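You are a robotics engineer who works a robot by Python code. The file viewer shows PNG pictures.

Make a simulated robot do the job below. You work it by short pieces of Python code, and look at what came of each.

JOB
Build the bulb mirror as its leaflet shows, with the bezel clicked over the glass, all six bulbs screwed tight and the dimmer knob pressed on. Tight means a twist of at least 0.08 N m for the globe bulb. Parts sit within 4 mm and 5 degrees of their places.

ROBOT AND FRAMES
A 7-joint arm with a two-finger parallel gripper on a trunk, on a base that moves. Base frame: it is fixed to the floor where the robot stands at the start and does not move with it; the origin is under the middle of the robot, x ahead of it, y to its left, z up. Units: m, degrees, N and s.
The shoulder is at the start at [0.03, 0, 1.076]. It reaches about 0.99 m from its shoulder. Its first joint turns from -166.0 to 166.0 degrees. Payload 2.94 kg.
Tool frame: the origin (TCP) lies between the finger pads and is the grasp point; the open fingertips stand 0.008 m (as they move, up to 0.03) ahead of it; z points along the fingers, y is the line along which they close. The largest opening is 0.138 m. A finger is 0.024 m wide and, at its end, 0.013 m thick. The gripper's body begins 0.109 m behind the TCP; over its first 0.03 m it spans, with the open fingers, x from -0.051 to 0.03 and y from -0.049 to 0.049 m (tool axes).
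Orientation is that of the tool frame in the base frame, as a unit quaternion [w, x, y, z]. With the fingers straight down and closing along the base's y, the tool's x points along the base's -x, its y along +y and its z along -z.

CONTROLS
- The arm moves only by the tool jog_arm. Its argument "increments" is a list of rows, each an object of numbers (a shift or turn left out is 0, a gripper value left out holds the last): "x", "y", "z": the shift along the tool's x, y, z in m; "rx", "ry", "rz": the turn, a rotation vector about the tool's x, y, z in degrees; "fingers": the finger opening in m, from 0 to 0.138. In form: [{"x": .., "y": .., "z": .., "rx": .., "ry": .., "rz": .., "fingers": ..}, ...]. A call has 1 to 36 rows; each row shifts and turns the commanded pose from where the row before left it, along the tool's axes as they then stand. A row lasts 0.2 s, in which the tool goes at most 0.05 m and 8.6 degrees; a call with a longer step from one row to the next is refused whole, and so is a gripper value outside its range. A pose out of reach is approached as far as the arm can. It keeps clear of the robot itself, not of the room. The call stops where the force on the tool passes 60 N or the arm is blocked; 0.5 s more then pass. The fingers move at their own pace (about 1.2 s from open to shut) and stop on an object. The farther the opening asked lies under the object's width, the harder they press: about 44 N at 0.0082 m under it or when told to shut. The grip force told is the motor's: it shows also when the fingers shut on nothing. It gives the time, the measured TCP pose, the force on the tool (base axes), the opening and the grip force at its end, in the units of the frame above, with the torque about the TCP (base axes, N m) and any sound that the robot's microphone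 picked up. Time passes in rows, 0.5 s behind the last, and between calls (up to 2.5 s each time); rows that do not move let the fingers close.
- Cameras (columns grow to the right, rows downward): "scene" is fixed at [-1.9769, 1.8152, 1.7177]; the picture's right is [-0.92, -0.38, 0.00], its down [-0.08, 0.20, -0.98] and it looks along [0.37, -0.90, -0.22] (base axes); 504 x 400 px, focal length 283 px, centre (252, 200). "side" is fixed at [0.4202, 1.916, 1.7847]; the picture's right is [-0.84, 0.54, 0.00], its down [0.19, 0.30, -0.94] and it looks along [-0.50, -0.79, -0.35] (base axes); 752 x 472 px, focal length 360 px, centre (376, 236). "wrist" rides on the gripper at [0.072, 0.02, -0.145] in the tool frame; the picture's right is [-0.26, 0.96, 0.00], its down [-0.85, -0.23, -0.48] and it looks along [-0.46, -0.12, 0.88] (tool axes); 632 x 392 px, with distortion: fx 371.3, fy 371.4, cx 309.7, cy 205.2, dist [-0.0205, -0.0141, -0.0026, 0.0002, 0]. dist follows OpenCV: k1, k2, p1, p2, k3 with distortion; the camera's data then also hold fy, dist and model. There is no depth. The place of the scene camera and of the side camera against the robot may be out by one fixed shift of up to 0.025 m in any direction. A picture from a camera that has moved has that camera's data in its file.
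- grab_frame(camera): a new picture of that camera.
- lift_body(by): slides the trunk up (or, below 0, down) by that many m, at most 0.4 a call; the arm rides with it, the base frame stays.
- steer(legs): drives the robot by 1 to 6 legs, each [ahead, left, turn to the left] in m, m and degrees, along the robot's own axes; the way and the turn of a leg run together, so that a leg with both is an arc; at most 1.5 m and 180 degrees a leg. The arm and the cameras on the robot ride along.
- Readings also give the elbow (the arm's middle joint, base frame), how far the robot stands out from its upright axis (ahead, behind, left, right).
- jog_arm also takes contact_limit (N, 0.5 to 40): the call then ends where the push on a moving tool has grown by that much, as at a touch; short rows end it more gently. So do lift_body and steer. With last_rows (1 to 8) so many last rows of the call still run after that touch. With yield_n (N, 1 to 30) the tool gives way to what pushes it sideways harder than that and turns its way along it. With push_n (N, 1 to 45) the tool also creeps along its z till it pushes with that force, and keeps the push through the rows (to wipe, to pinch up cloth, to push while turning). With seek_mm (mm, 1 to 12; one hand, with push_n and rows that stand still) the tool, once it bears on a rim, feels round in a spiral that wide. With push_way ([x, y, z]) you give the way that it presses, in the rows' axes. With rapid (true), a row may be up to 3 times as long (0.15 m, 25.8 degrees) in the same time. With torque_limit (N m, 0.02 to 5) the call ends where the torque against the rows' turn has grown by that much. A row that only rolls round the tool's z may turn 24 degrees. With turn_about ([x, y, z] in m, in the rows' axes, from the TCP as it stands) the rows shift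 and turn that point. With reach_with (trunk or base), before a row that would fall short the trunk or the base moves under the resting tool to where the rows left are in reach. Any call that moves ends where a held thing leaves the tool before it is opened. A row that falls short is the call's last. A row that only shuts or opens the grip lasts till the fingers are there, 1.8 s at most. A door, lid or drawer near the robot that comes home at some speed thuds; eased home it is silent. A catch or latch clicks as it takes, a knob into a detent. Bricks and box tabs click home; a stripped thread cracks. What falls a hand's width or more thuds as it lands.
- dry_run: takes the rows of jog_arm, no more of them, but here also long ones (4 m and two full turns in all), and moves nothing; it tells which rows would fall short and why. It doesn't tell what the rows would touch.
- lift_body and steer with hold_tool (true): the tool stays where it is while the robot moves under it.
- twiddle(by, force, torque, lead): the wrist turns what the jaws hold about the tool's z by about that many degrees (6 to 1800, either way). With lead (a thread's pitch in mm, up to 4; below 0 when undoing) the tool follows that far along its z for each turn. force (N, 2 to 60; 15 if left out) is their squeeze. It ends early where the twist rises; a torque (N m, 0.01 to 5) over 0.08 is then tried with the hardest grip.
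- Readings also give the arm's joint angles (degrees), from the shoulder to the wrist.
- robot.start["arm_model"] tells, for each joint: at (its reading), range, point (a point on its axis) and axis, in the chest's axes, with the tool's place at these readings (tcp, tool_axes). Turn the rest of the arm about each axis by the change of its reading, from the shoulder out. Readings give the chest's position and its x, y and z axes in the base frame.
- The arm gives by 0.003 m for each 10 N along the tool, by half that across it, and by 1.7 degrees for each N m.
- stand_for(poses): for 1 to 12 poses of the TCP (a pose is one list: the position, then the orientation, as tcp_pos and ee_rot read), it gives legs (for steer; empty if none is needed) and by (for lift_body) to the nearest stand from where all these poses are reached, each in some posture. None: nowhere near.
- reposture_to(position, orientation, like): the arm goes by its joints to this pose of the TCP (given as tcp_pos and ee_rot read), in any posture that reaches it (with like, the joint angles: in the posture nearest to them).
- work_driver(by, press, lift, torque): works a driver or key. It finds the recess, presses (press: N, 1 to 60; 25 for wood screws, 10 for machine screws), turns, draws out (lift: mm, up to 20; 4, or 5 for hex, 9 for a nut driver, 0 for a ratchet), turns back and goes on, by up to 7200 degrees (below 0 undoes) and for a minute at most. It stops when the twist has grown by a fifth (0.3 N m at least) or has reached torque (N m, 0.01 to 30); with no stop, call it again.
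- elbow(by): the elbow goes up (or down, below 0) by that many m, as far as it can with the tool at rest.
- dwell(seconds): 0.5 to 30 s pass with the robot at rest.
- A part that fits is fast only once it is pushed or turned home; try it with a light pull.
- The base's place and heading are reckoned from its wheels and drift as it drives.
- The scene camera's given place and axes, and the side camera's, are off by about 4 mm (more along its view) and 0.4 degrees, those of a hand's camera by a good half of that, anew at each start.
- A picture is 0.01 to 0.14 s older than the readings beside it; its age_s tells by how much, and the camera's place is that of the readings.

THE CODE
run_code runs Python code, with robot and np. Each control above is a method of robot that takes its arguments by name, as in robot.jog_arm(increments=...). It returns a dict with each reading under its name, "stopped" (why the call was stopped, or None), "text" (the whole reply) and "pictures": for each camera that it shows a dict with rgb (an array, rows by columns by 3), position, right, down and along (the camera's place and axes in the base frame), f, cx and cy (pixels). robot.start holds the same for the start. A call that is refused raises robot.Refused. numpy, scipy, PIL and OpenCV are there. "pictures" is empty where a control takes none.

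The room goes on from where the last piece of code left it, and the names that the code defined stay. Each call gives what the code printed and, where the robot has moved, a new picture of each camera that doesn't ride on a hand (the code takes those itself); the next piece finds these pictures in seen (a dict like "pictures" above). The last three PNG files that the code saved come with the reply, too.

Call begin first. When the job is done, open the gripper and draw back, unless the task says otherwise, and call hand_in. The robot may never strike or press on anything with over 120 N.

Request:
begin()

```text
The code runs in /workdir/runs/start0.
time: 0.0
tcp_pos: [0.2116, -0.2675, 1.014]
ee_rot: [-0.001, 0.001, 1.0, 0.0]
force: [0.2, -0.3, 0.0]
ft_torque: [-0.01, 0.0, 0.04]
grip_width: 0.138
grasp_force: 0.1
joint angles: [13.8, -5.7, -39.6, 125.5, -4.2, 59.0, -51.1]
elbow: [0.013, -0.0206, 1.4362]
trunk travel left (down, up): [-0.296, 0.158]
robot x, y, heading: [-0.0022, 0.0038, -0.1]
stands out: [0.283, 0.283, 0.283, 0.361]
chest position: [-0.0001, -0.0007, 1.076]
chest axes: [[1.0, 0.0, 0.0], [0.0, 1.0, 0.0], [0.0, 0.0, 1.0]]
at 0 s; pictures: scene, side
```

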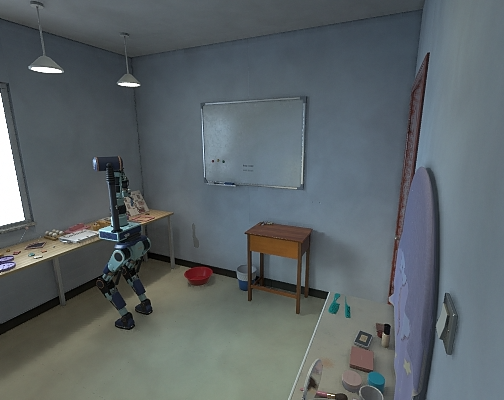

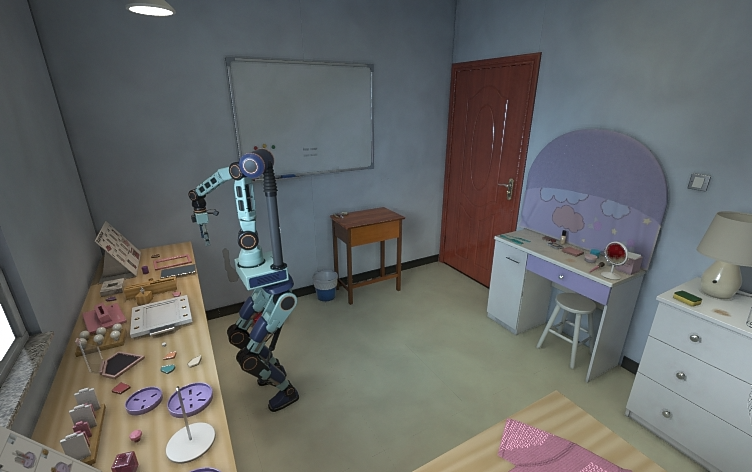

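```python
from PIL import Image
import cv2, json
print({k:(v if k!='pictures' else None) for k,v in robot.start.items()})
r=robot.grab_frame(camera='wrist')
p=r['pictures']['wrist']
print({k:v for k,v in p.items() if k!='rgb'})
Image.fromarray(p['rgb']).save('w.png')
s=robot.start['pictures']['side']['rgb']
Image.fromarray(s[200:472,0:300]).resize((1200,1088),Image.LANCZOS).save('s.png')
```

```text
{'stopped': None, 'text': 'time: 0.0\ntcp_pos: [0.2116, -0.2675, 1.014]\nee_rot: [-0.001, 0.001, 1.0, 0.0]\nforce: [0.2, -0.3, 0.0]\nft_torque: [-0.01, 0.0, 0.04]\ngrip_width: 0.138\ngrasp_force: 0.1\njoint angles: [13.8, -5.7, -39.6, 125.5, -4.2, 59.0, -51.1]\nelbow: [0.013, -0.0206, 1.4362]\ntrunk travel left (down, up): [-0.296, 0.158]\nrobot x, y, heading: [-0.0022, 0.0038, -0.1]\nstands out: [0.283, 0.283, 0.283, 0.361]\nchest position: [-0.0001, -0.0007, 1.076]\nchest axes: [[1.0, 0.0, 0.0], [0.0, 1.0, 0.0], [0.0, 0.0, 1.0]]', 'time': 0.0, 'tcp_pos': [0.2116, -0.2675, 1.014], 'ee_rot': [-0.001, 0.001, 1.0, 0.0], 'force': [0.2, -0.3, 0.0], 'ft_torque': [-0.01, 0.0, 0.04], 'grip_width': 0.138, 'grasp_force': 0.1, 'joint angles': [13.8, -5.7, -39.6, 125.5, -4.2, 59.0, -51.1], 'elbow': [0.013, -0.0206, 1.4362], 'trunk travel left (down, up)': [-0.296, 0.158], 'robot x, y, heading': [-0.0022, 0.0038, -0.1], 'stands out': [0.283, 0.283, 0.283, 0.361], 'chest position': [-0.0001, -0.0007, 1.076], 'chest axes': [[1.0, 0.0, 0.0], [0.0, 1.0, 0.0], [0.0, 0.0, 1.0]], 'pictures': None, 'arm_model': {'at': [13.81, -5.71, -39.62, 125.45, -4.25, 59.03, -51.09], 'range': [[-164.0, 164.0], [-84.0, 118.0], [-147.0, 147.0], [2.0, 147.0], [-164.0, 164.0], [-115.0, 115.0], [-172.0, 172.0]], 'point': [[0.03, 0.0, -0.14], [0.03, 0.0, 0.0], [0.0196, 0.0026, 0.1075], [0.0155, -0.0189, 0.3608],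 [0.0848, -0.1089, 0.3324], [0.2129, -0.2677, 0.2099], [0.2129, -0.2677, 0.1399]], 'axis': [[0.0, 0.0, -1.0], [0.2388, 0.9711, 0.0], [-0.0967, 0.0238, 0.995], [0.8001, 0.5965, 0.0635], [0.5383, -0.6673, -0.5147], [0.7783, 0.6279, 0.0], [-0.0001, 0.0001, -1.0]], 'slides': [False, False, False, False, False, False, False], 'tcp': [0.2129, -0.2677, -0.0621], 'tool_axes': [[-1.0, 0.0002, 0.0001], [0.0002, 1.0, 0.0001], [-0.0001, 0.0001, -1.0]]}}
{'position': array([ 0.1417, -0.2484,  1.158 ]), 'right': array([ 2.621e-01,  9.650e-01, -8.000e-04]), 'down': array([ 0.8491, -0.2303,  0.4754]), 'along': array([ 0.4586, -0.1253, -0.8797]), 'f': 371.3, 'cx': 309.7, 'cy': 205.2, 'fy': 371.4, 'dist': array([-0.0205, -0.0141, -0.0026,  0.0002,  0.    ]), 'model': 'radial', 'age_s': 0.126}
at 0 s; pictures: w.png, s.png
```

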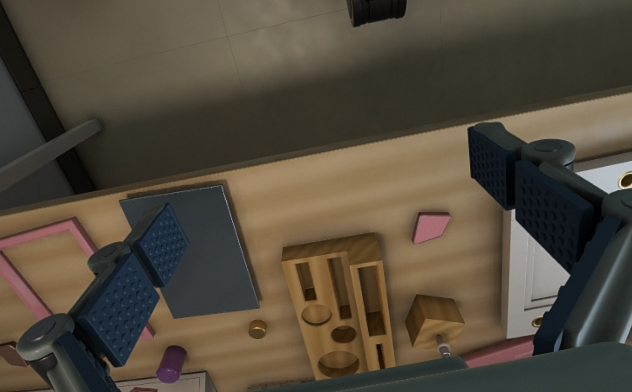

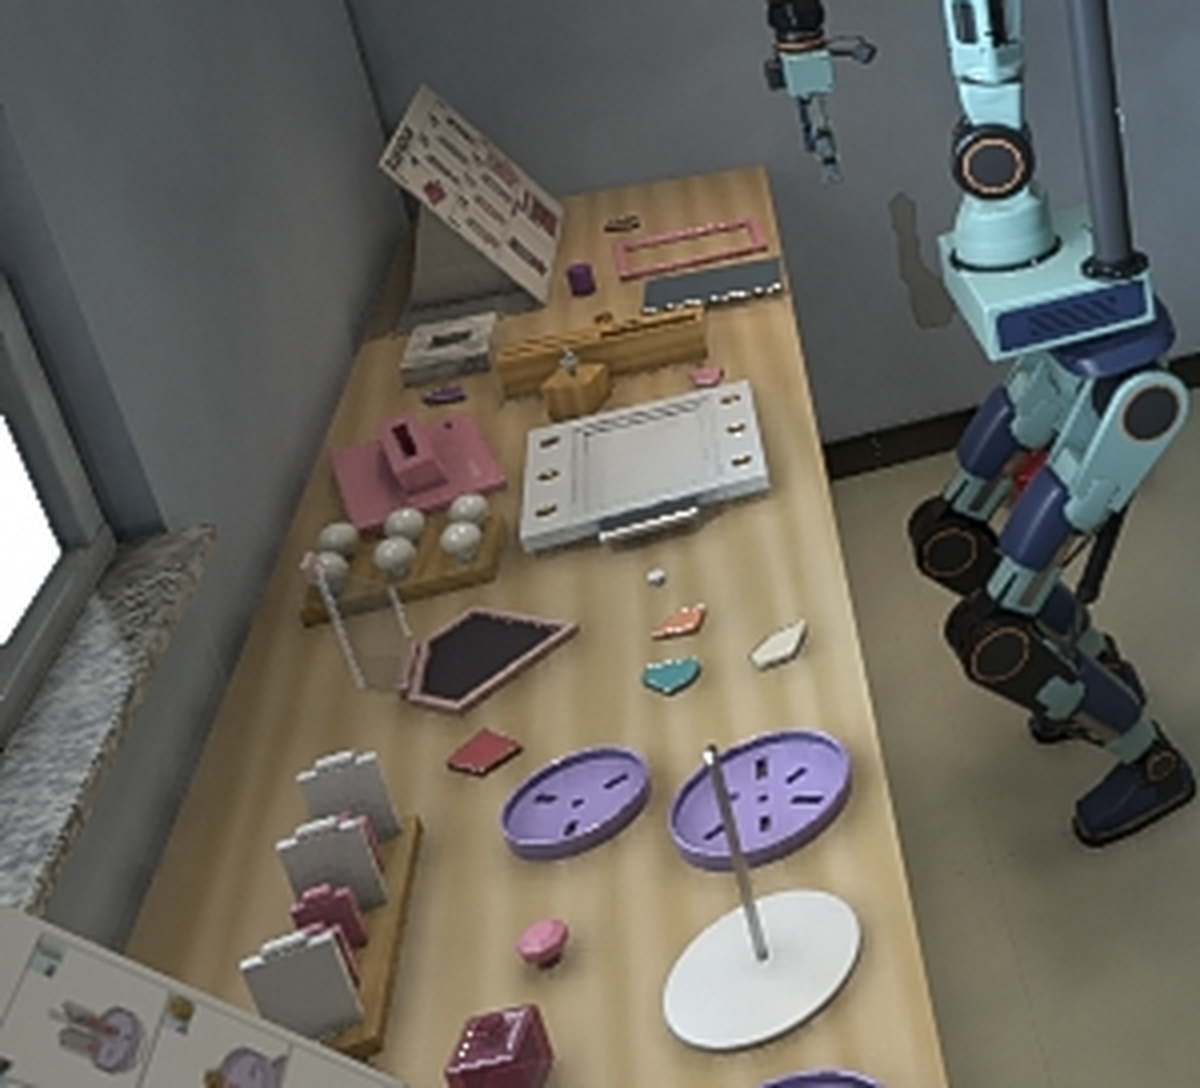

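```python
from scipy.spatial.transform import Rotation as Rot
import pickle, os
S={'last':robot.start}
def q2R(q): return Rot.from_quat([q[1],q[2],q[3],q[0]]).as_matrix()
def R2q(R):
    q=Rot.from_matrix(R).as_quat(); return [float(q[3]),float(q[0]),float(q[1]),float(q[2])]
def upd(r):
    if 'tcp_pos' in r: S['last']=r
    return r
def pose():
    r=S['last']; return np.array(r['tcp_pos']),q2R(r['ee_rot'])
def brief(r=None):
    r=r or S['last']
    print('t',r.get('time'),'pos',r.get('tcp_pos'),'q',r.get('ee_rot'),'F',r.get('force'),'T',r.get('ft_torque'),'w',r.get('grip_width'),'gf',r.get('grasp_force'),'stop',r.get('stopped'))
    std=('time','tcp_pos','ee_rot','force:','ft_torque','grip_width','grasp_force','elbow','trunk','robot x','stands out','chest')
    for l in r['text'].split('\n'):
        if not l.startswith(std): print('   ',l)
def jog(rows,**k):
    return upd(robot.jog_arm(increments=rows,**k))
def Rz(a): return Rot.from_euler('z',a,degrees=True).as_matrix()
def Ry(a): return Rot.from_euler('y',a,degrees=True).as_matrix()
def Rx(a): return Rot.from_euler('x',a,degrees=True).as_matrix()
R0=np.diag([-1.,1,-1])
def Rd(yaw=0): return Rz(yaw)@R0
def mkrows(p0,Ra,p1,Rb,step=0.04,astep=7.5,n=None,fingers=None):
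    rv=Rot.from_matrix(Ra.T@Rb).as_rotvec()
    ang=np.degrees(np.linalg.norm(rv)); d=np.linalg.norm(p1-p0)
    if n is None: n=max(1,int(np.ceil(max(d/step,ang/astep))))
    rows=[];R=Ra.copy();dR=Rot.from_rotvec(rv/n).as_matrix()
    for i in range(n):
        s=R.T@((p1-p0)/n); a=np.degrees(rv/n)
        row=dict(x=float(s[0]),y=float(s[1]),z=float(s[2]),rx=float(a[0]),ry=float(a[1]),rz=float(a[2]))
        if fingers is not None: row['fingers']=float(fingers)
        rows.append(row); R=R@dR
    return rows
def goto(p=None,R=None,step=0.04,astep=7.5,fingers=None,quiet=False,**k):
    p0,Ra=pose()
    p=p0 if p is None else np.array(p,float); R=Ra if R is None else R
    rows=mkrows(p0,Ra,p,R,step,astep,fingers=fingers)
    for i in range(0,len(rows),36):
        r=jog(rows[i:i+36],**k)
        if r['stopped']: break
    if not quiet: brief(r)
    return r
def dry(p,R):
    p0,Ra=pose()
    rows=mkrows(p0,Ra,np.array(p,float),R,0.1,15)
    r=robot.dry_run(increments=rows); print(r['text']); return r
PICS={}
def snap(name,cam='wrist',scale=2,rot=False,save=True):
    r=robot.grab_frame(camera=cam); p=dict(r['pictures'][cam]); 
    p['tcp']=pose(); p['base']=S['last'].get('robot x, y, heading')
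    PICS[name]=p
    if save:
        im=Image.fromarray(p['rgb']); im=im.resize((im.width*scale,im.height*scale),Image.LANCZOS)
        if rot: im=im.rotate(180)
        im.save(name+'.png')
    return p
def KD(p):
    K=np.array([[p['f'],0,p['cx']],[0,p.get('fy',p['f']),p['cy']],[0,0,1.]])
    return K,np.array(p.get('dist',np.zeros(5)),float)
def Rc(p): return np.stack([p['right'],p['down'],p['along']],1)
def ray(p,uv):
    K,D=KD(p); x=cv2.undistortPoints(np.array([[uv]],float),K,D)[0,0]
    d=Rc(p)@np.array([x[0],x[1],1]); return np.array(p['position']),d/np.linalg.norm(d)
def onz(p,uv,z):
    o,d=ray(p,uv); return o+d*(z-o[2])/d[2]
def proj(p,P):
    K,D=KD(p); P=np.atleast_2d(P); c=(P-p['position'])@Rc(p)
    uv,_=cv2.projectPoints(c.astype(float),np.zeros(3),np.zeros(3),K,D); return uv[:,0]
def tri(obs):
    A=np.zeros((3,3));b=np.zeros(3)
    for p,uv in obs:
        o,d=ray(p,uv);M=np.eye(3)-np.outer(d,d);A+=M;b+=M@o
    P=np.linalg.solve(A,b)
    return P,[np.round(proj(p,P)[0]-uv,1) for p,uv in obs]
np.set_printoptions(precision=4,suppress=True,linewidth=160)
sd=robot.start['pictures']['side']
for nm,uv in dict(leaf_bot=(137,274),leaf_bot2=(141,252),frame=(161,317),base=(104,317),bulbs=(100,338),edge1=(191,242),edge2=(236,470)).items():
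    print(nm,onz(sd,uv,0.70),onz(sd,uv,0.75))
r=dry([0.35,-0.2,1.15],Rd(0))
```

```text
leaf_bot [ 0.6137 -0.7672  0.7   ] [ 0.6048 -0.6435  0.75  ]
leaf_bot2 [ 0.5842 -1.1914  0.7   ] [ 0.5767 -1.0482  0.75  ]
frame [ 0.5099 -0.0962  0.7   ] [ 0.5058 -0.0034  0.75  ]
base [ 0.768  -0.2596  0.7   ] [ 0.752  -0.1594  0.75  ]
bulbs [ 0.773 -0.047  0.7  ] [0.7568 0.0435 0.75  ]
edge1 [ 0.2337 -1.2163  0.7   ] [ 0.2423 -1.072   0.75  ]
edge2 [0.3642 1.0064 0.7   ] [0.3668 1.0483 0.75  ]
every row is in reach
at 0 s; pictures: scene, side
```

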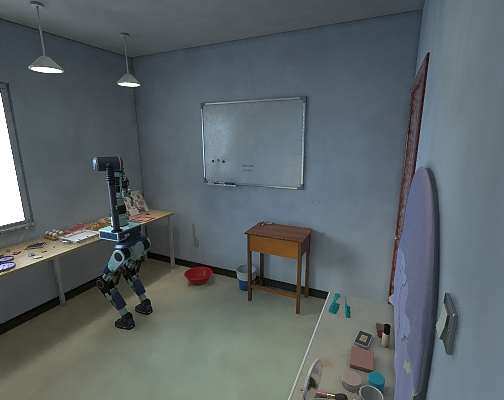

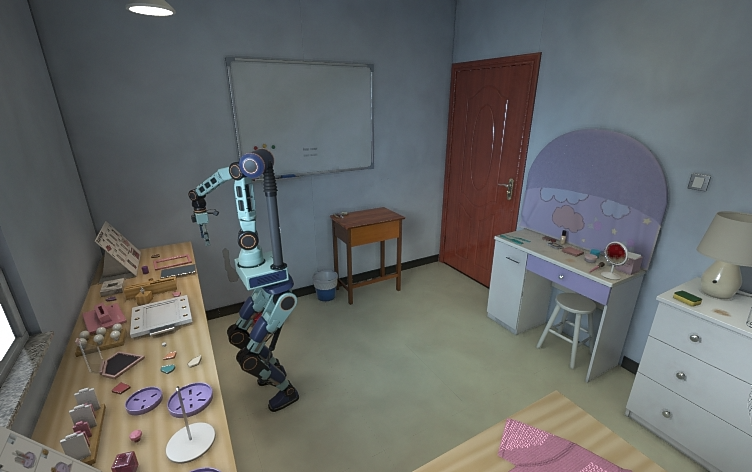

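```python
goto([0.48,-0.2,1.08],Rd(0))
snap('a1',rot=True)
goto([0.48,-0.5,1.08],Rd(0))
snap('a2',rot=True)
```

```text
t 2.1 pos [0.4829, -0.2003, 1.0785] q [-0.003, 0.0, 1.0, 0.0] F [-0.7, 0.0, -0.4] T [0.0, -0.03, -0.01] w 0.138 gf 0.0 stop None
    joint angles: [4.0, 20.4, -26.2, 85.7, 9.0, 76.2, -30.9]
    joints allow a turn about the tool's z of: [240.0, -150.0]
t 4.5 pos [0.4768, -0.4822, 1.0835] q [0.004, -0.001, 1.0, 0.0] F [-0.2, 0.5, -0.3] T [0.03, -0.02, -0.01] w 0.138 gf 0.1 stop None
    joint angles: [44.3, 60.2, -22.7, 14.8, 20.8, 105.7, -50.2]
    out of reach, approached as far as the arm can: row 8 (row 8: the arm is stretched; short by 0.02 m and 0.0 degrees)
    joints allow a turn about the tool's z of: [220.0, -120.0]
at 4 s; pictures: scene, side, a1.png, a2.png
```

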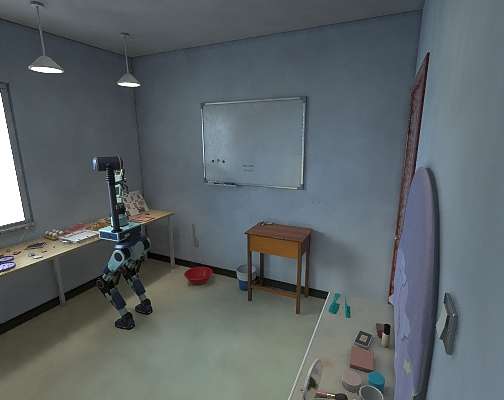

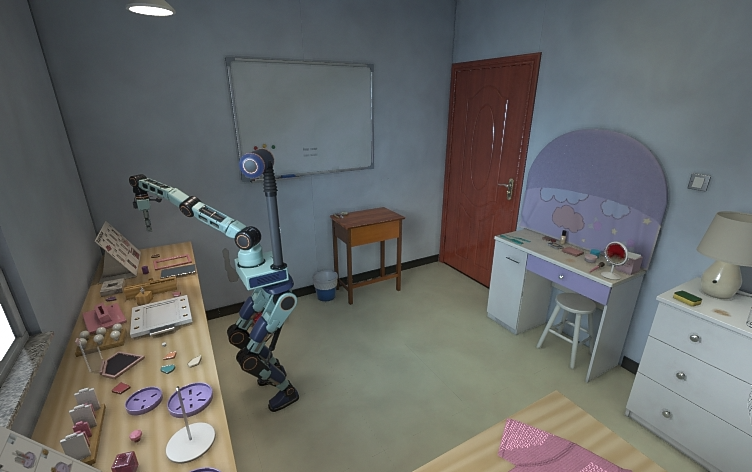

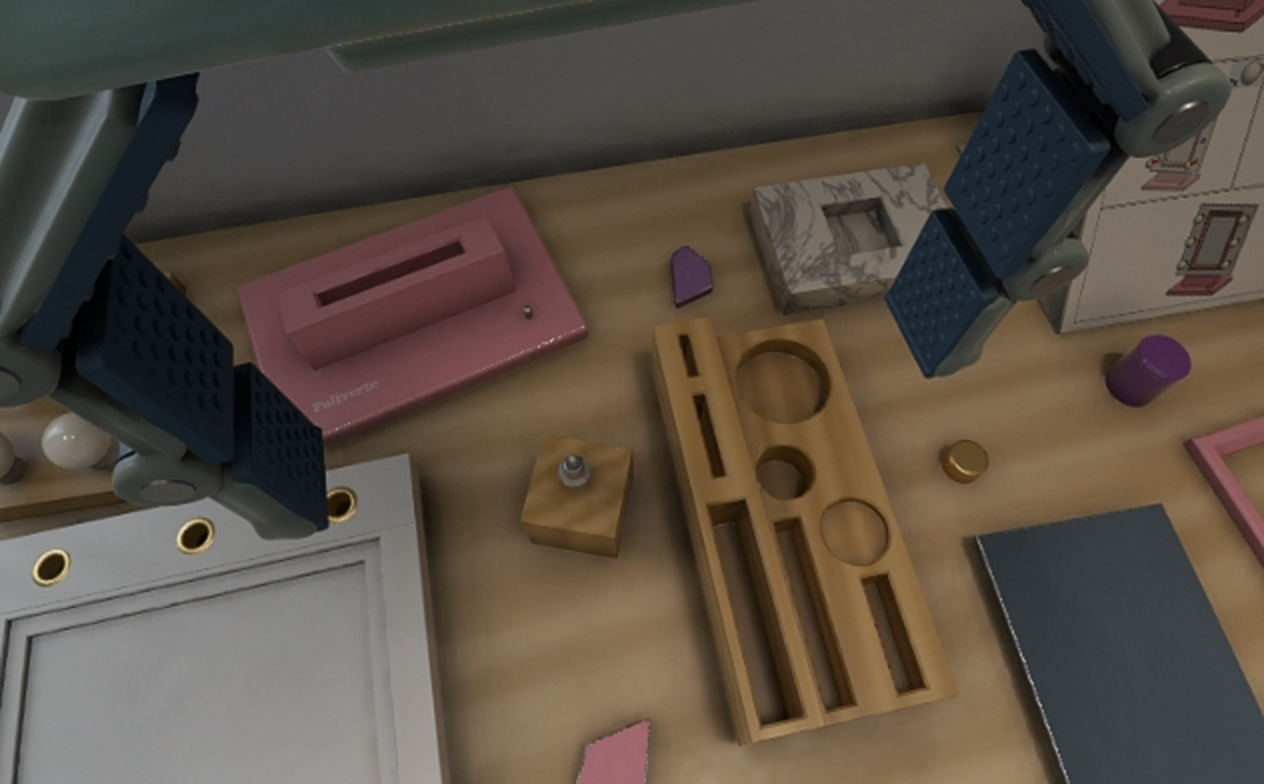

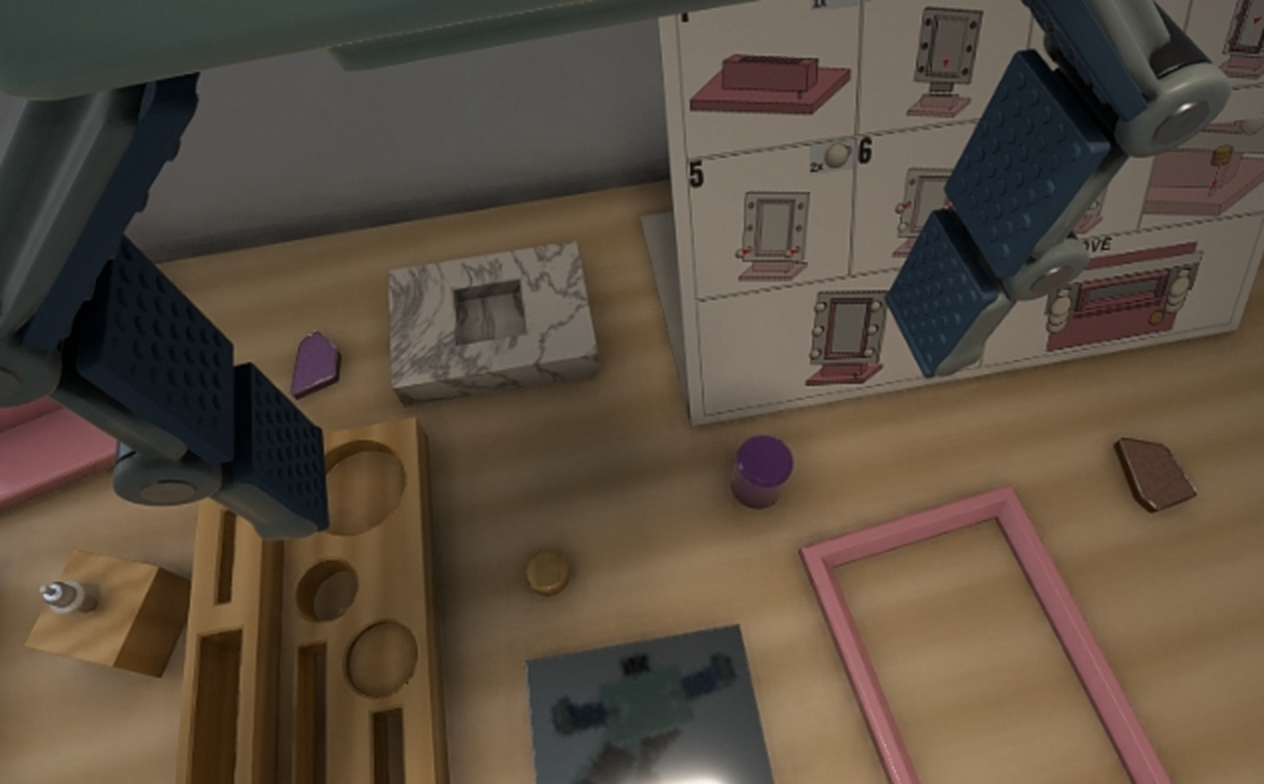

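```python
def ur(x,y,s=2): return (631.5-(x+.5)/s,391.5-(y+.5)/s)
def un(x,y,s=2): return ((x+.5)/s-.5,(y+.5)/s-.5)
a1,a2=PICS['a1'],PICS['a2']
for nm,u,v in [('knobtop',(965,457),(547,570)),('glass c1',(976,537),(528,661)),('glass c2',(1162,505),(739,626)),('bezel',(1187,441),(801,550)),('leaf',(1059,334),(692,424)),('purple',(1165,357),(765,459)),('block tip',(574,460),(47,592)),('marble',(753,187),(389,270))]:
    print(nm,tri([(a1,ur(*u)),(a2,ur(*v))]))
print(onz(a2,ur(1237,332),0.745))
```

```text
knobtop (array([ 0.5308, -0.4352,  0.7663]), [array([0.2, 0.7]), array([-0.2, -0.8])])
glass c1 (array([ 0.4801, -0.4143,  0.7719]), [array([0.4, 1.3]), array([-0.3, -1.5])])
glass c2 (array([ 0.4662, -0.5375,  0.7752]), [array([0.6, 1.4]), array([-0.4, -1.6])])
bezel (array([ 0.5024, -0.5928,  0.7605]), [array([0.4, 1. ]), array([-0.3, -1.1])])
leaf (array([ 0.6034, -0.5515,  0.76  ]), [array([0.4, 1.6]), array([-0.4, -1.8])])
purple (array([ 0.5524, -0.5807,  0.7992]), [array([0.5, 1.6]), array([-0.4, -1.7])])
block tip (array([ 0.566 , -0.1851,  0.8417]), [array([0.1, 0.4]), array([-0.1, -0.5])])
marble (array([ 0.7703, -0.3681,  0.7882]), [array([0. , 0.4]), array([-0.1, -0.4])])
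[ 0.577  -0.9894  0.745 ]
at 4 s; pictures: none, as the robot has not moved
```

```python
p=PICS['a1']; tp,tR=p['tcp']
CAMP=tR.T@(p['position']-tp); CAMR=tR.T@Rc(p)
print(CAMP,CAMR)
def look(cpos,target,up=(0,0,1),flip=True):
    cpos=np.array(cpos,float);a=np.array(target,float)-cpos;a/=np.linalg.norm(a)
    up=np.array(up,float)
    d=up-a*(up@a); d/=np.linalg.norm(d)
    if not flip: d=-d
    r=np.cross(d,a)
    C=np.stack([r,d,a],1)
    R=C@CAMR.T
    U,_,V=np.linalg.svd(R);R=U@V
    return cpos-R@CAMP,R
P,R=look([0.38,-0.66,1.15],[0.69,-0.76,0.88])
print(P,R)
dry(P,R)
```

```text
[ 0.0729  0.0183 -0.1442] [[-0.2642 -0.847  -0.4611]
 [ 0.9645 -0.233  -0.1248]
 [-0.0018 -0.4776  0.8785]]
[ 0.4978 -0.6966  1.0441] [[-0.9335  0.0632  0.3531]
 [ 0.0235  0.993  -0.1157]
 [-0.3579 -0.0998 -0.9284]]
would fall short: row 1, 2, 3 (row 1: the arm is stretched; short by 0.068 m and 7.0 degrees; no clear posture reaches the last pose from here; it does with the base 0.0 m ahead and -0.2 to the left; it does with the tool turned by [-21.0, -21.0, -5.0] degrees about the base axes; with reach_with the robot looks for a place from which the rows are in reach)
at 4 s; pictures: scene, side
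```

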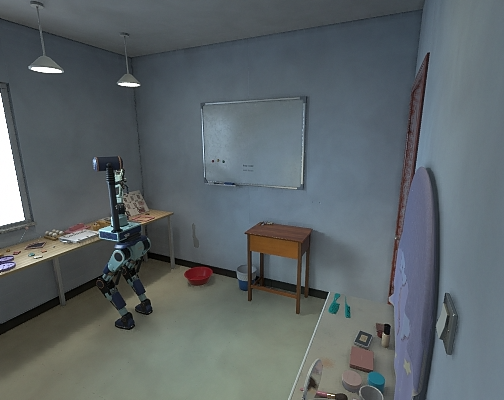

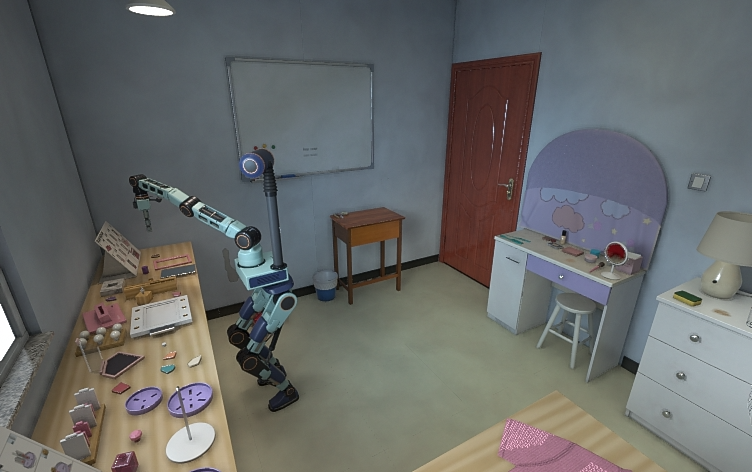

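```python
goto([0.42,-0.25,1.05],Rd(0))
goto([0.40,0.0,1.05],Rd(0))
snap('a3',rot=True)
goto([0.55,0.0,1.0],Rd(0))
snap('a4',rot=True)
goto([0.50,0.2,1.0],Rd(0))
snap('a5',rot=True)
```

```text
t 6.5 pos [0.4232, -0.2475, 1.046] q [0.002, 0.0, 1.0, -0.003] F [-0.4, 0.0, 0.9] T [0.0, 0.03, 0.01] w 0.138 gf 0.1 stop None
    joint angles: [8.8, 16.3, -28.5, 96.9, 8.2, 68.4, -39.2]
    joints allow a turn about the tool's z of: [260.0, -140.0]
t 8.4 pos [0.3974, 0.0, 1.0545] q [-0.003, 0.001, 1.0, -0.004] F [0.6, -0.5, 0.4] T [0.03, 0.0, -0.02] w 0.138 gf 0.1 stop None
    joint angles: [-13.8, 0.1, -13.4, 113.5, -0.4, 66.6, 0.7]
    joints allow a turn about the tool's z of: [170.0, -170.0]
t 9.8 pos [0.5512, 0.0013, 0.9959] q [-0.003, 0.001, 1.0, 0.004] F [0.4, -0.1, 0.0] T [0.03, -0.02, 0.01] w 0.138 gf 0.1 stop None
    joint angles: [-11.6, 27.0, -16.0, 88.5, 8.5, 66.0, -6.2]
    joints allow a turn about the tool's z of: [210.0, -180.0]
t 11.5 pos [0.4981, 0.2025, 1.0006] q [0.004, -0.001, 1.0, 0.001] F [0.5, -0.7, -0.1] T [-0.02, 0.01, -0.01] w 0.138 gf 0.0 stop None
    joint angles: [-31.4, 24.3, -10.6, 91.2, 4.7, 64.5, 19.6]
    joints allow a turn about the tool's z of: [190.0, -240.0]
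at 11 s; pictures: scene, side, a3.png, a4.png, a5.png
```

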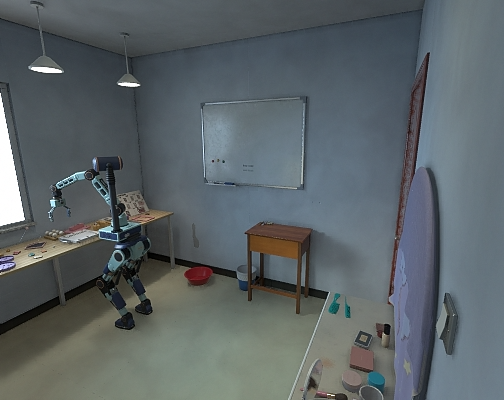

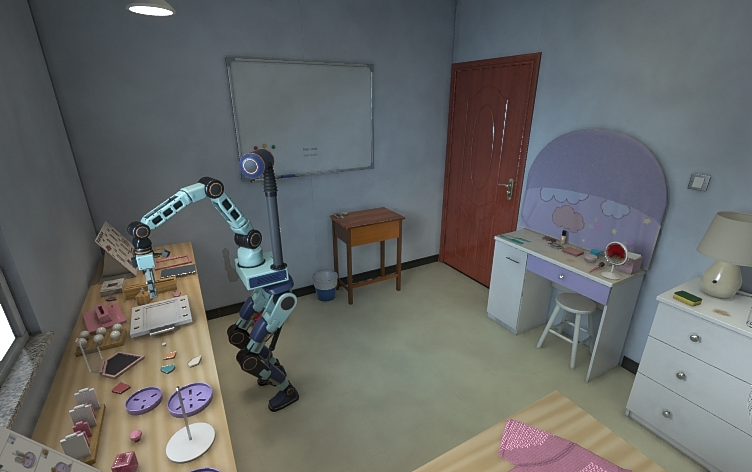

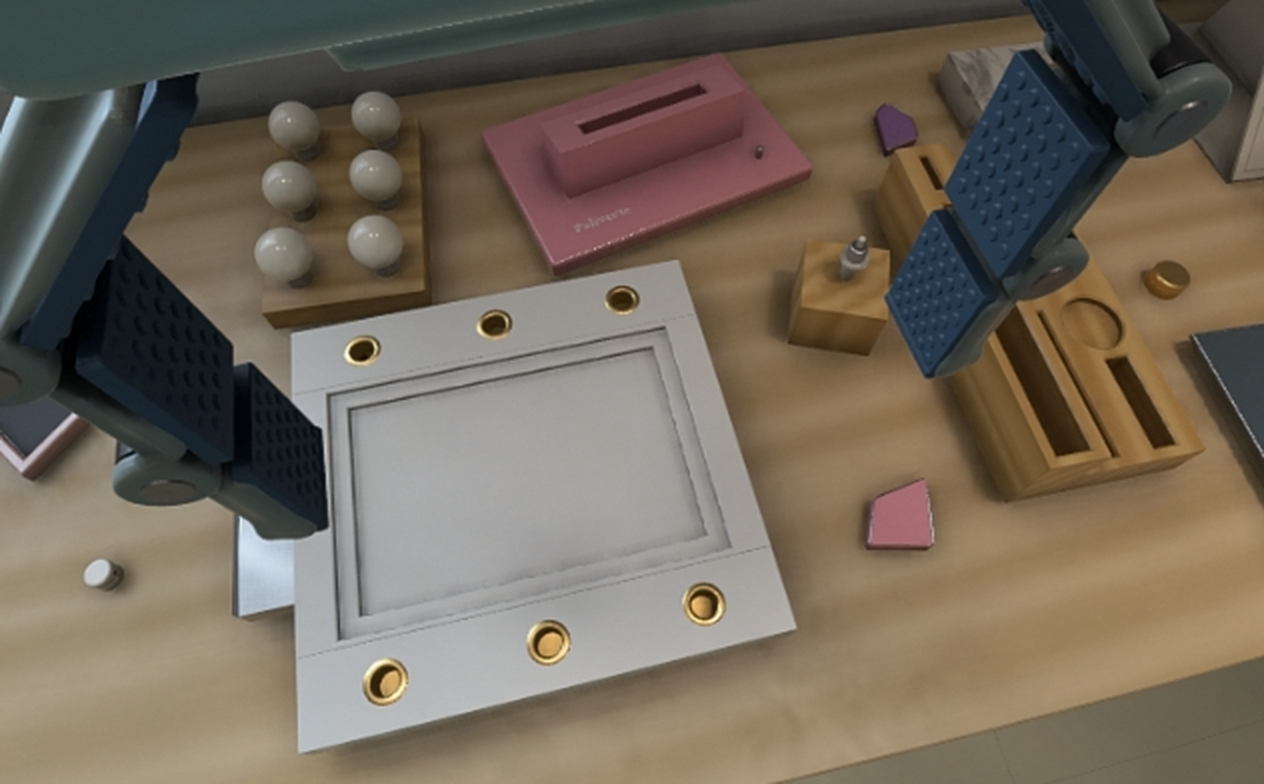

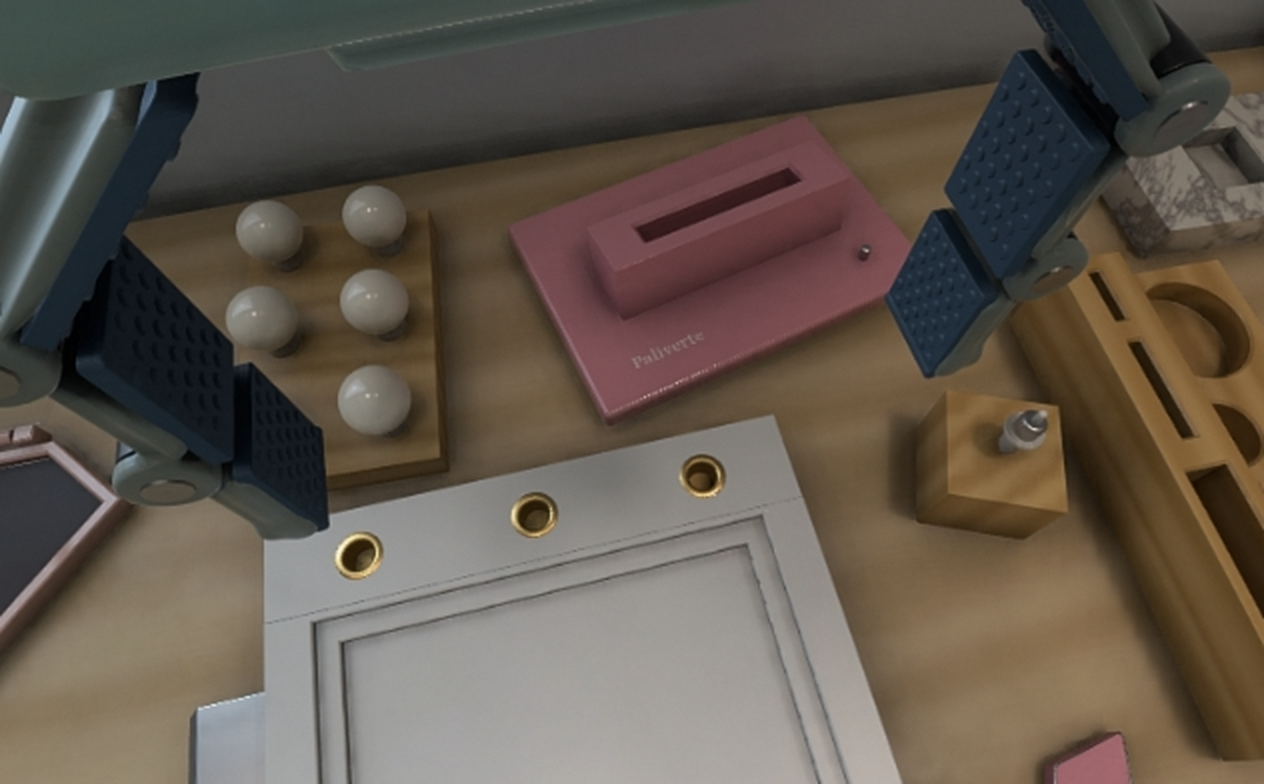

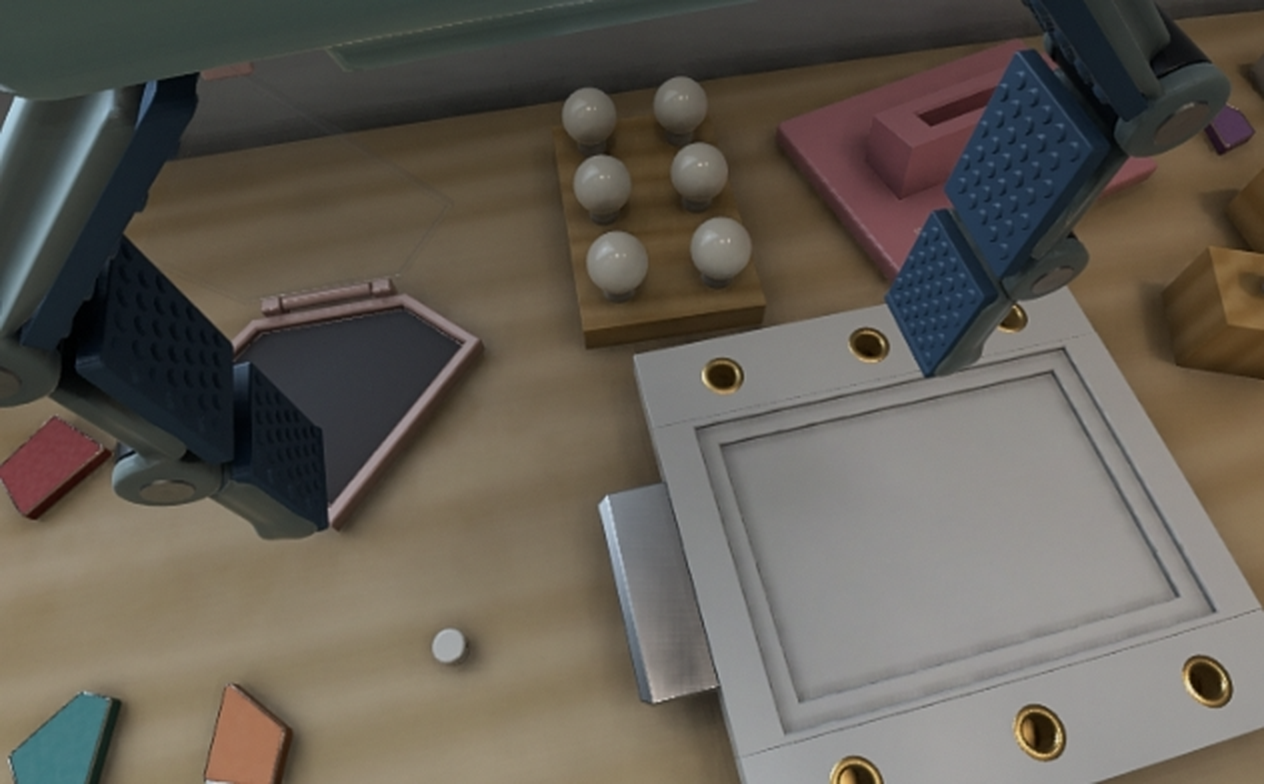

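```python
a3=PICS['a3']
print(onz(a3,ur(770,783),0.75),onz(a3,ur(1262,657),0.75))
goto([0.40,-0.1,1.08],Rd(0))
r=upd(robot.steer(legs=[[-0.04,-0.45,0]])); brief(r); print(r['robot x, y, heading'], r['chest position'])
```

```text
[ 0.3029 -0.0443  0.75  ] [ 0.2833 -0.3464  0.75  ]
t 13.7 pos [0.4005, -0.1032, 1.0819] q [0.002, -0.001, 1.0, 0.005] F [0.2, -0.2, -0.6] T [0.01, 0.01, 0.0] w 0.138 gf 0.0 stop None
    joint angles: [-7.9, 1.3, -24.4, 107.7, 1.2, 71.0, -17.1]
    joints allow a turn about the tool's z of: [190.0, -150.0]
t 21.9 pos [0.3637, -0.5063, 1.0818] q [0.0, -0.007, 1.0, 0.003] F [0.1, -0.1, 0.2] T [0.03, -0.01, -0.02] w 0.138 gf 0.1 stop stopped in leg 1: the robot was blocked (the scanner: something stands in the base's way); the commanded pose is now the measured one
    joint angles: [-8.0, 1.4, -24.3, 107.7, 1.0, 71.1, -16.8]
    stops so far: 1
    stopped in leg 1: the robot was blocked (the scanner: something stands in the base's way); the commanded pose is now the measured one
[-0.038, -0.406, 0.6] [-0.0371, -0.407, 1.0766]
at 22 s; pictures: scene, side
```

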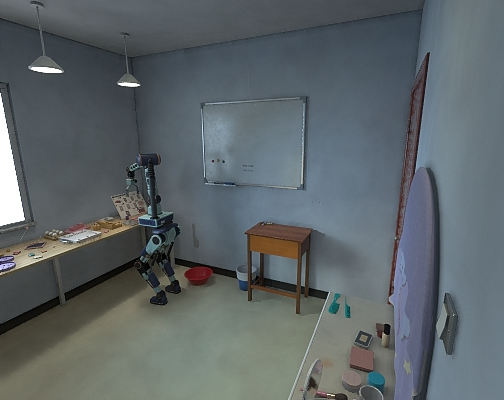

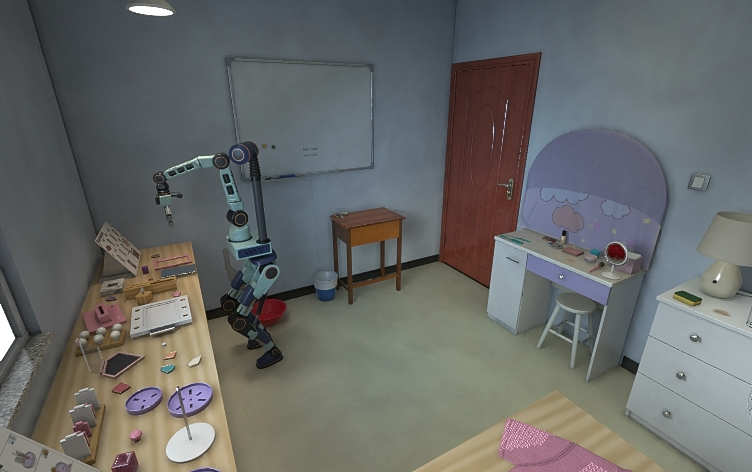

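```python
P,R=look([0.36,-0.75,1.17],[0.69,-0.77,0.89])
dry(P,R)
goto(P,R)
snap('l1',rot=True)
```

```text
every row is in reach
t 23.7 pos [0.4835, -0.7557, 1.065] q [0.181, -0.102, 0.978, -0.03] F [-0.2, 0.1, 0.2] T [-0.04, 0.03, 0.0] w 0.138 gf 0.2 stop None
    joint angles: [22.8, 26.1, -26.6, 83.2, 29.3, 59.8, -68.8]
    joints allow a turn about the tool's z of: [260.0, -110.0]
    stops so far: 1
at 24 s; pictures: scene, side, l1.png
```

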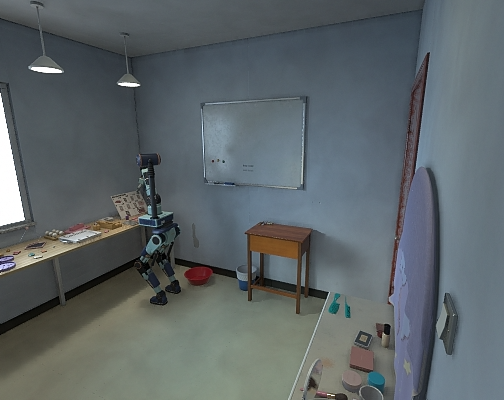

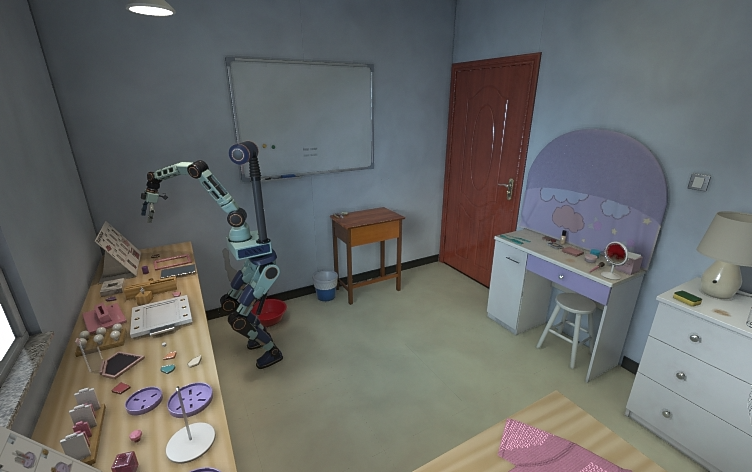

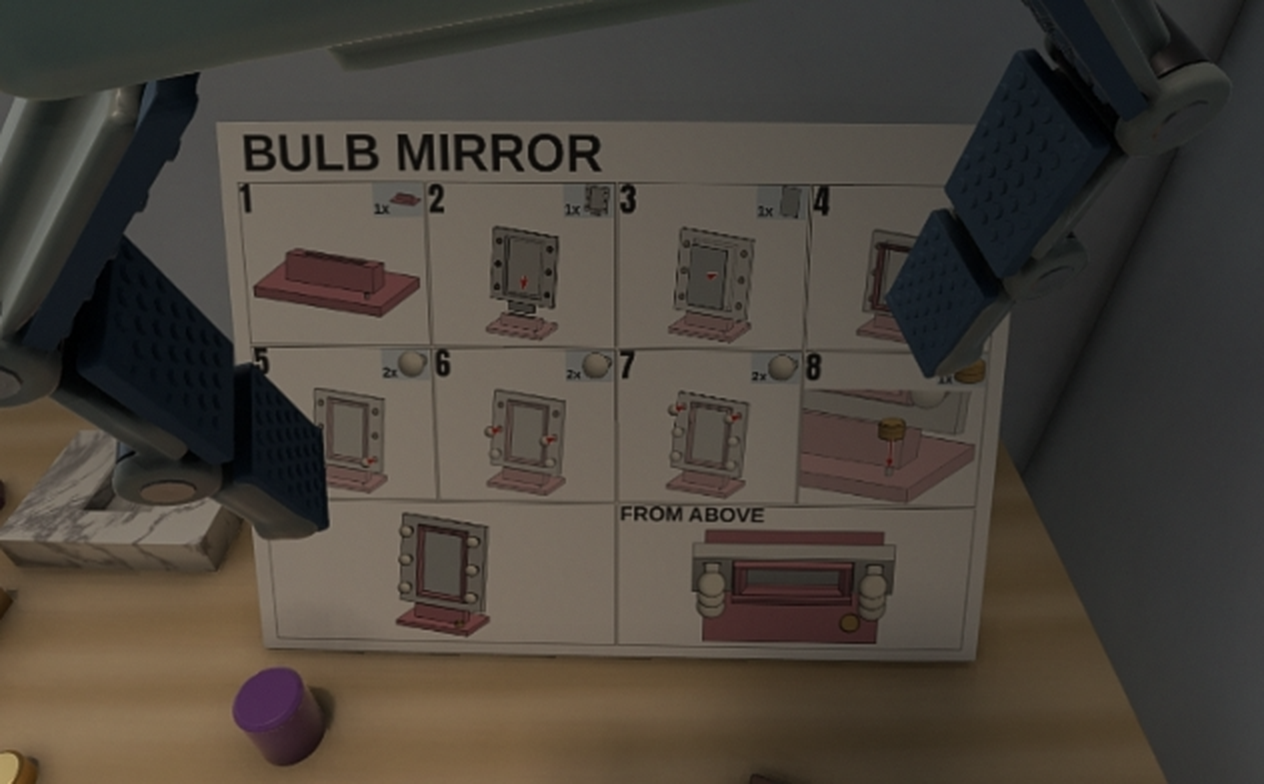

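```python
l1=PICS['l1']
A=onz(l1,ur(265,648),0.755);B=onz(l1,ur(975,660),0.755);print(A,B,np.linalg.norm(A-B))
e=(B-A)/np.linalg.norm(B-A)
o,d=ray(l1,ur(217,122)); t=((A-o)@e)/(d@e); C=o+t*d; print(C,np.linalg.norm(C-A))
u=(C-A)/np.linalg.norm(C-A); nrm=np.cross(e,u); print(nrm)
def enh(name,g=0.6,scale=2,rot=True,crop=None,out=None):
    im=PICS[name]['rgb'].astype(float)/255
    if rot: im=im[::-1,::-1]
    if crop: im=im[crop[1]:crop[3],crop[0]:crop[2]]
    hi=np.percentile(im,99.5); im=np.clip(im/hi,0,1)**g
    I=Image.fromarray((im*255).astype(np.uint8)); I.resize((I.width*scale,I.height*scale),Image.BICUBIC).save((out or name)+'.png')
W=np.linalg.norm(A-B);H=np.linalg.norm(C-A)
for nm,a,b in [('l2',0.3,0.62),('l3',0.72,0.62),('l4',0.62,0.25)]:
    T=A+e*W*a+u*H*b
    P,R=look(T+nrm*0.26,T)
    print(P,(P-A)@nrm)
    goto(P,R); snap(nm,save=False); enh(nm,g=1.0,scale=3,crop=(110,30,500,392))
```

```text
[ 0.609  -0.5327  0.755 ] [ 0.578  -0.9606  0.755 ] 0.4289792949743156
[ 0.7594 -0.5436  1.0212] 0.30596879667770926
[-0.8679  0.0629  0.4928]
[ 0.6071 -0.6603  0.9656] 0.0974639192674595
t 25.1 pos [0.6057, -0.661, 0.9653] q [0.272, -0.091, 0.957, -0.051] F [-0.3, 0.1, 0.3] T [0.02, 0.01, -0.01] w 0.138 gf 0.1 stop None
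    joint angles: [14.6, 33.0, -18.2, 92.2, 42.5, 32.2, -69.6]
    joints allow a turn about the tool's z of: [260.0, -180.0]
    stops so far: 1
[ 0.5941 -0.84    0.9656] 0.09746391926745944
t 26.6 pos [0.5939, -0.84, 0.9647] q [0.271, -0.099, 0.957, -0.042] F [0.4, -0.4, -1.3] T [-0.02, -0.01, -0.03] w 0.138 gf 0.1 stop None
    joint angles: [33.9, 48.2, -18.1, 65.0, 45.0, 50.3, -78.6]
    joints allow a turn about the tool's z of: [260.0, -140.0]
    stops so far: 1
[ 0.5415 -0.7931  0.8671] 0.09746391926745933
t 27.8 pos [0.541, -0.7939, 0.8648] q [0.273, -0.089, 0.956, -0.05] F [-0.2, -0.3, 0.2] T [0.0, -0.03, 0.01] w 0.138 gf 0.0 stop None
    joint angles: [37.6, 44.0, -8.3, 89.9, 54.2, 30.4, -96.4]
    joints allow a turn about the tool's z of: [280.0, -160.0]
    stops so far: 1
at 28 s; pictures: scene, side, l2.png, l3.png, l4.png
```

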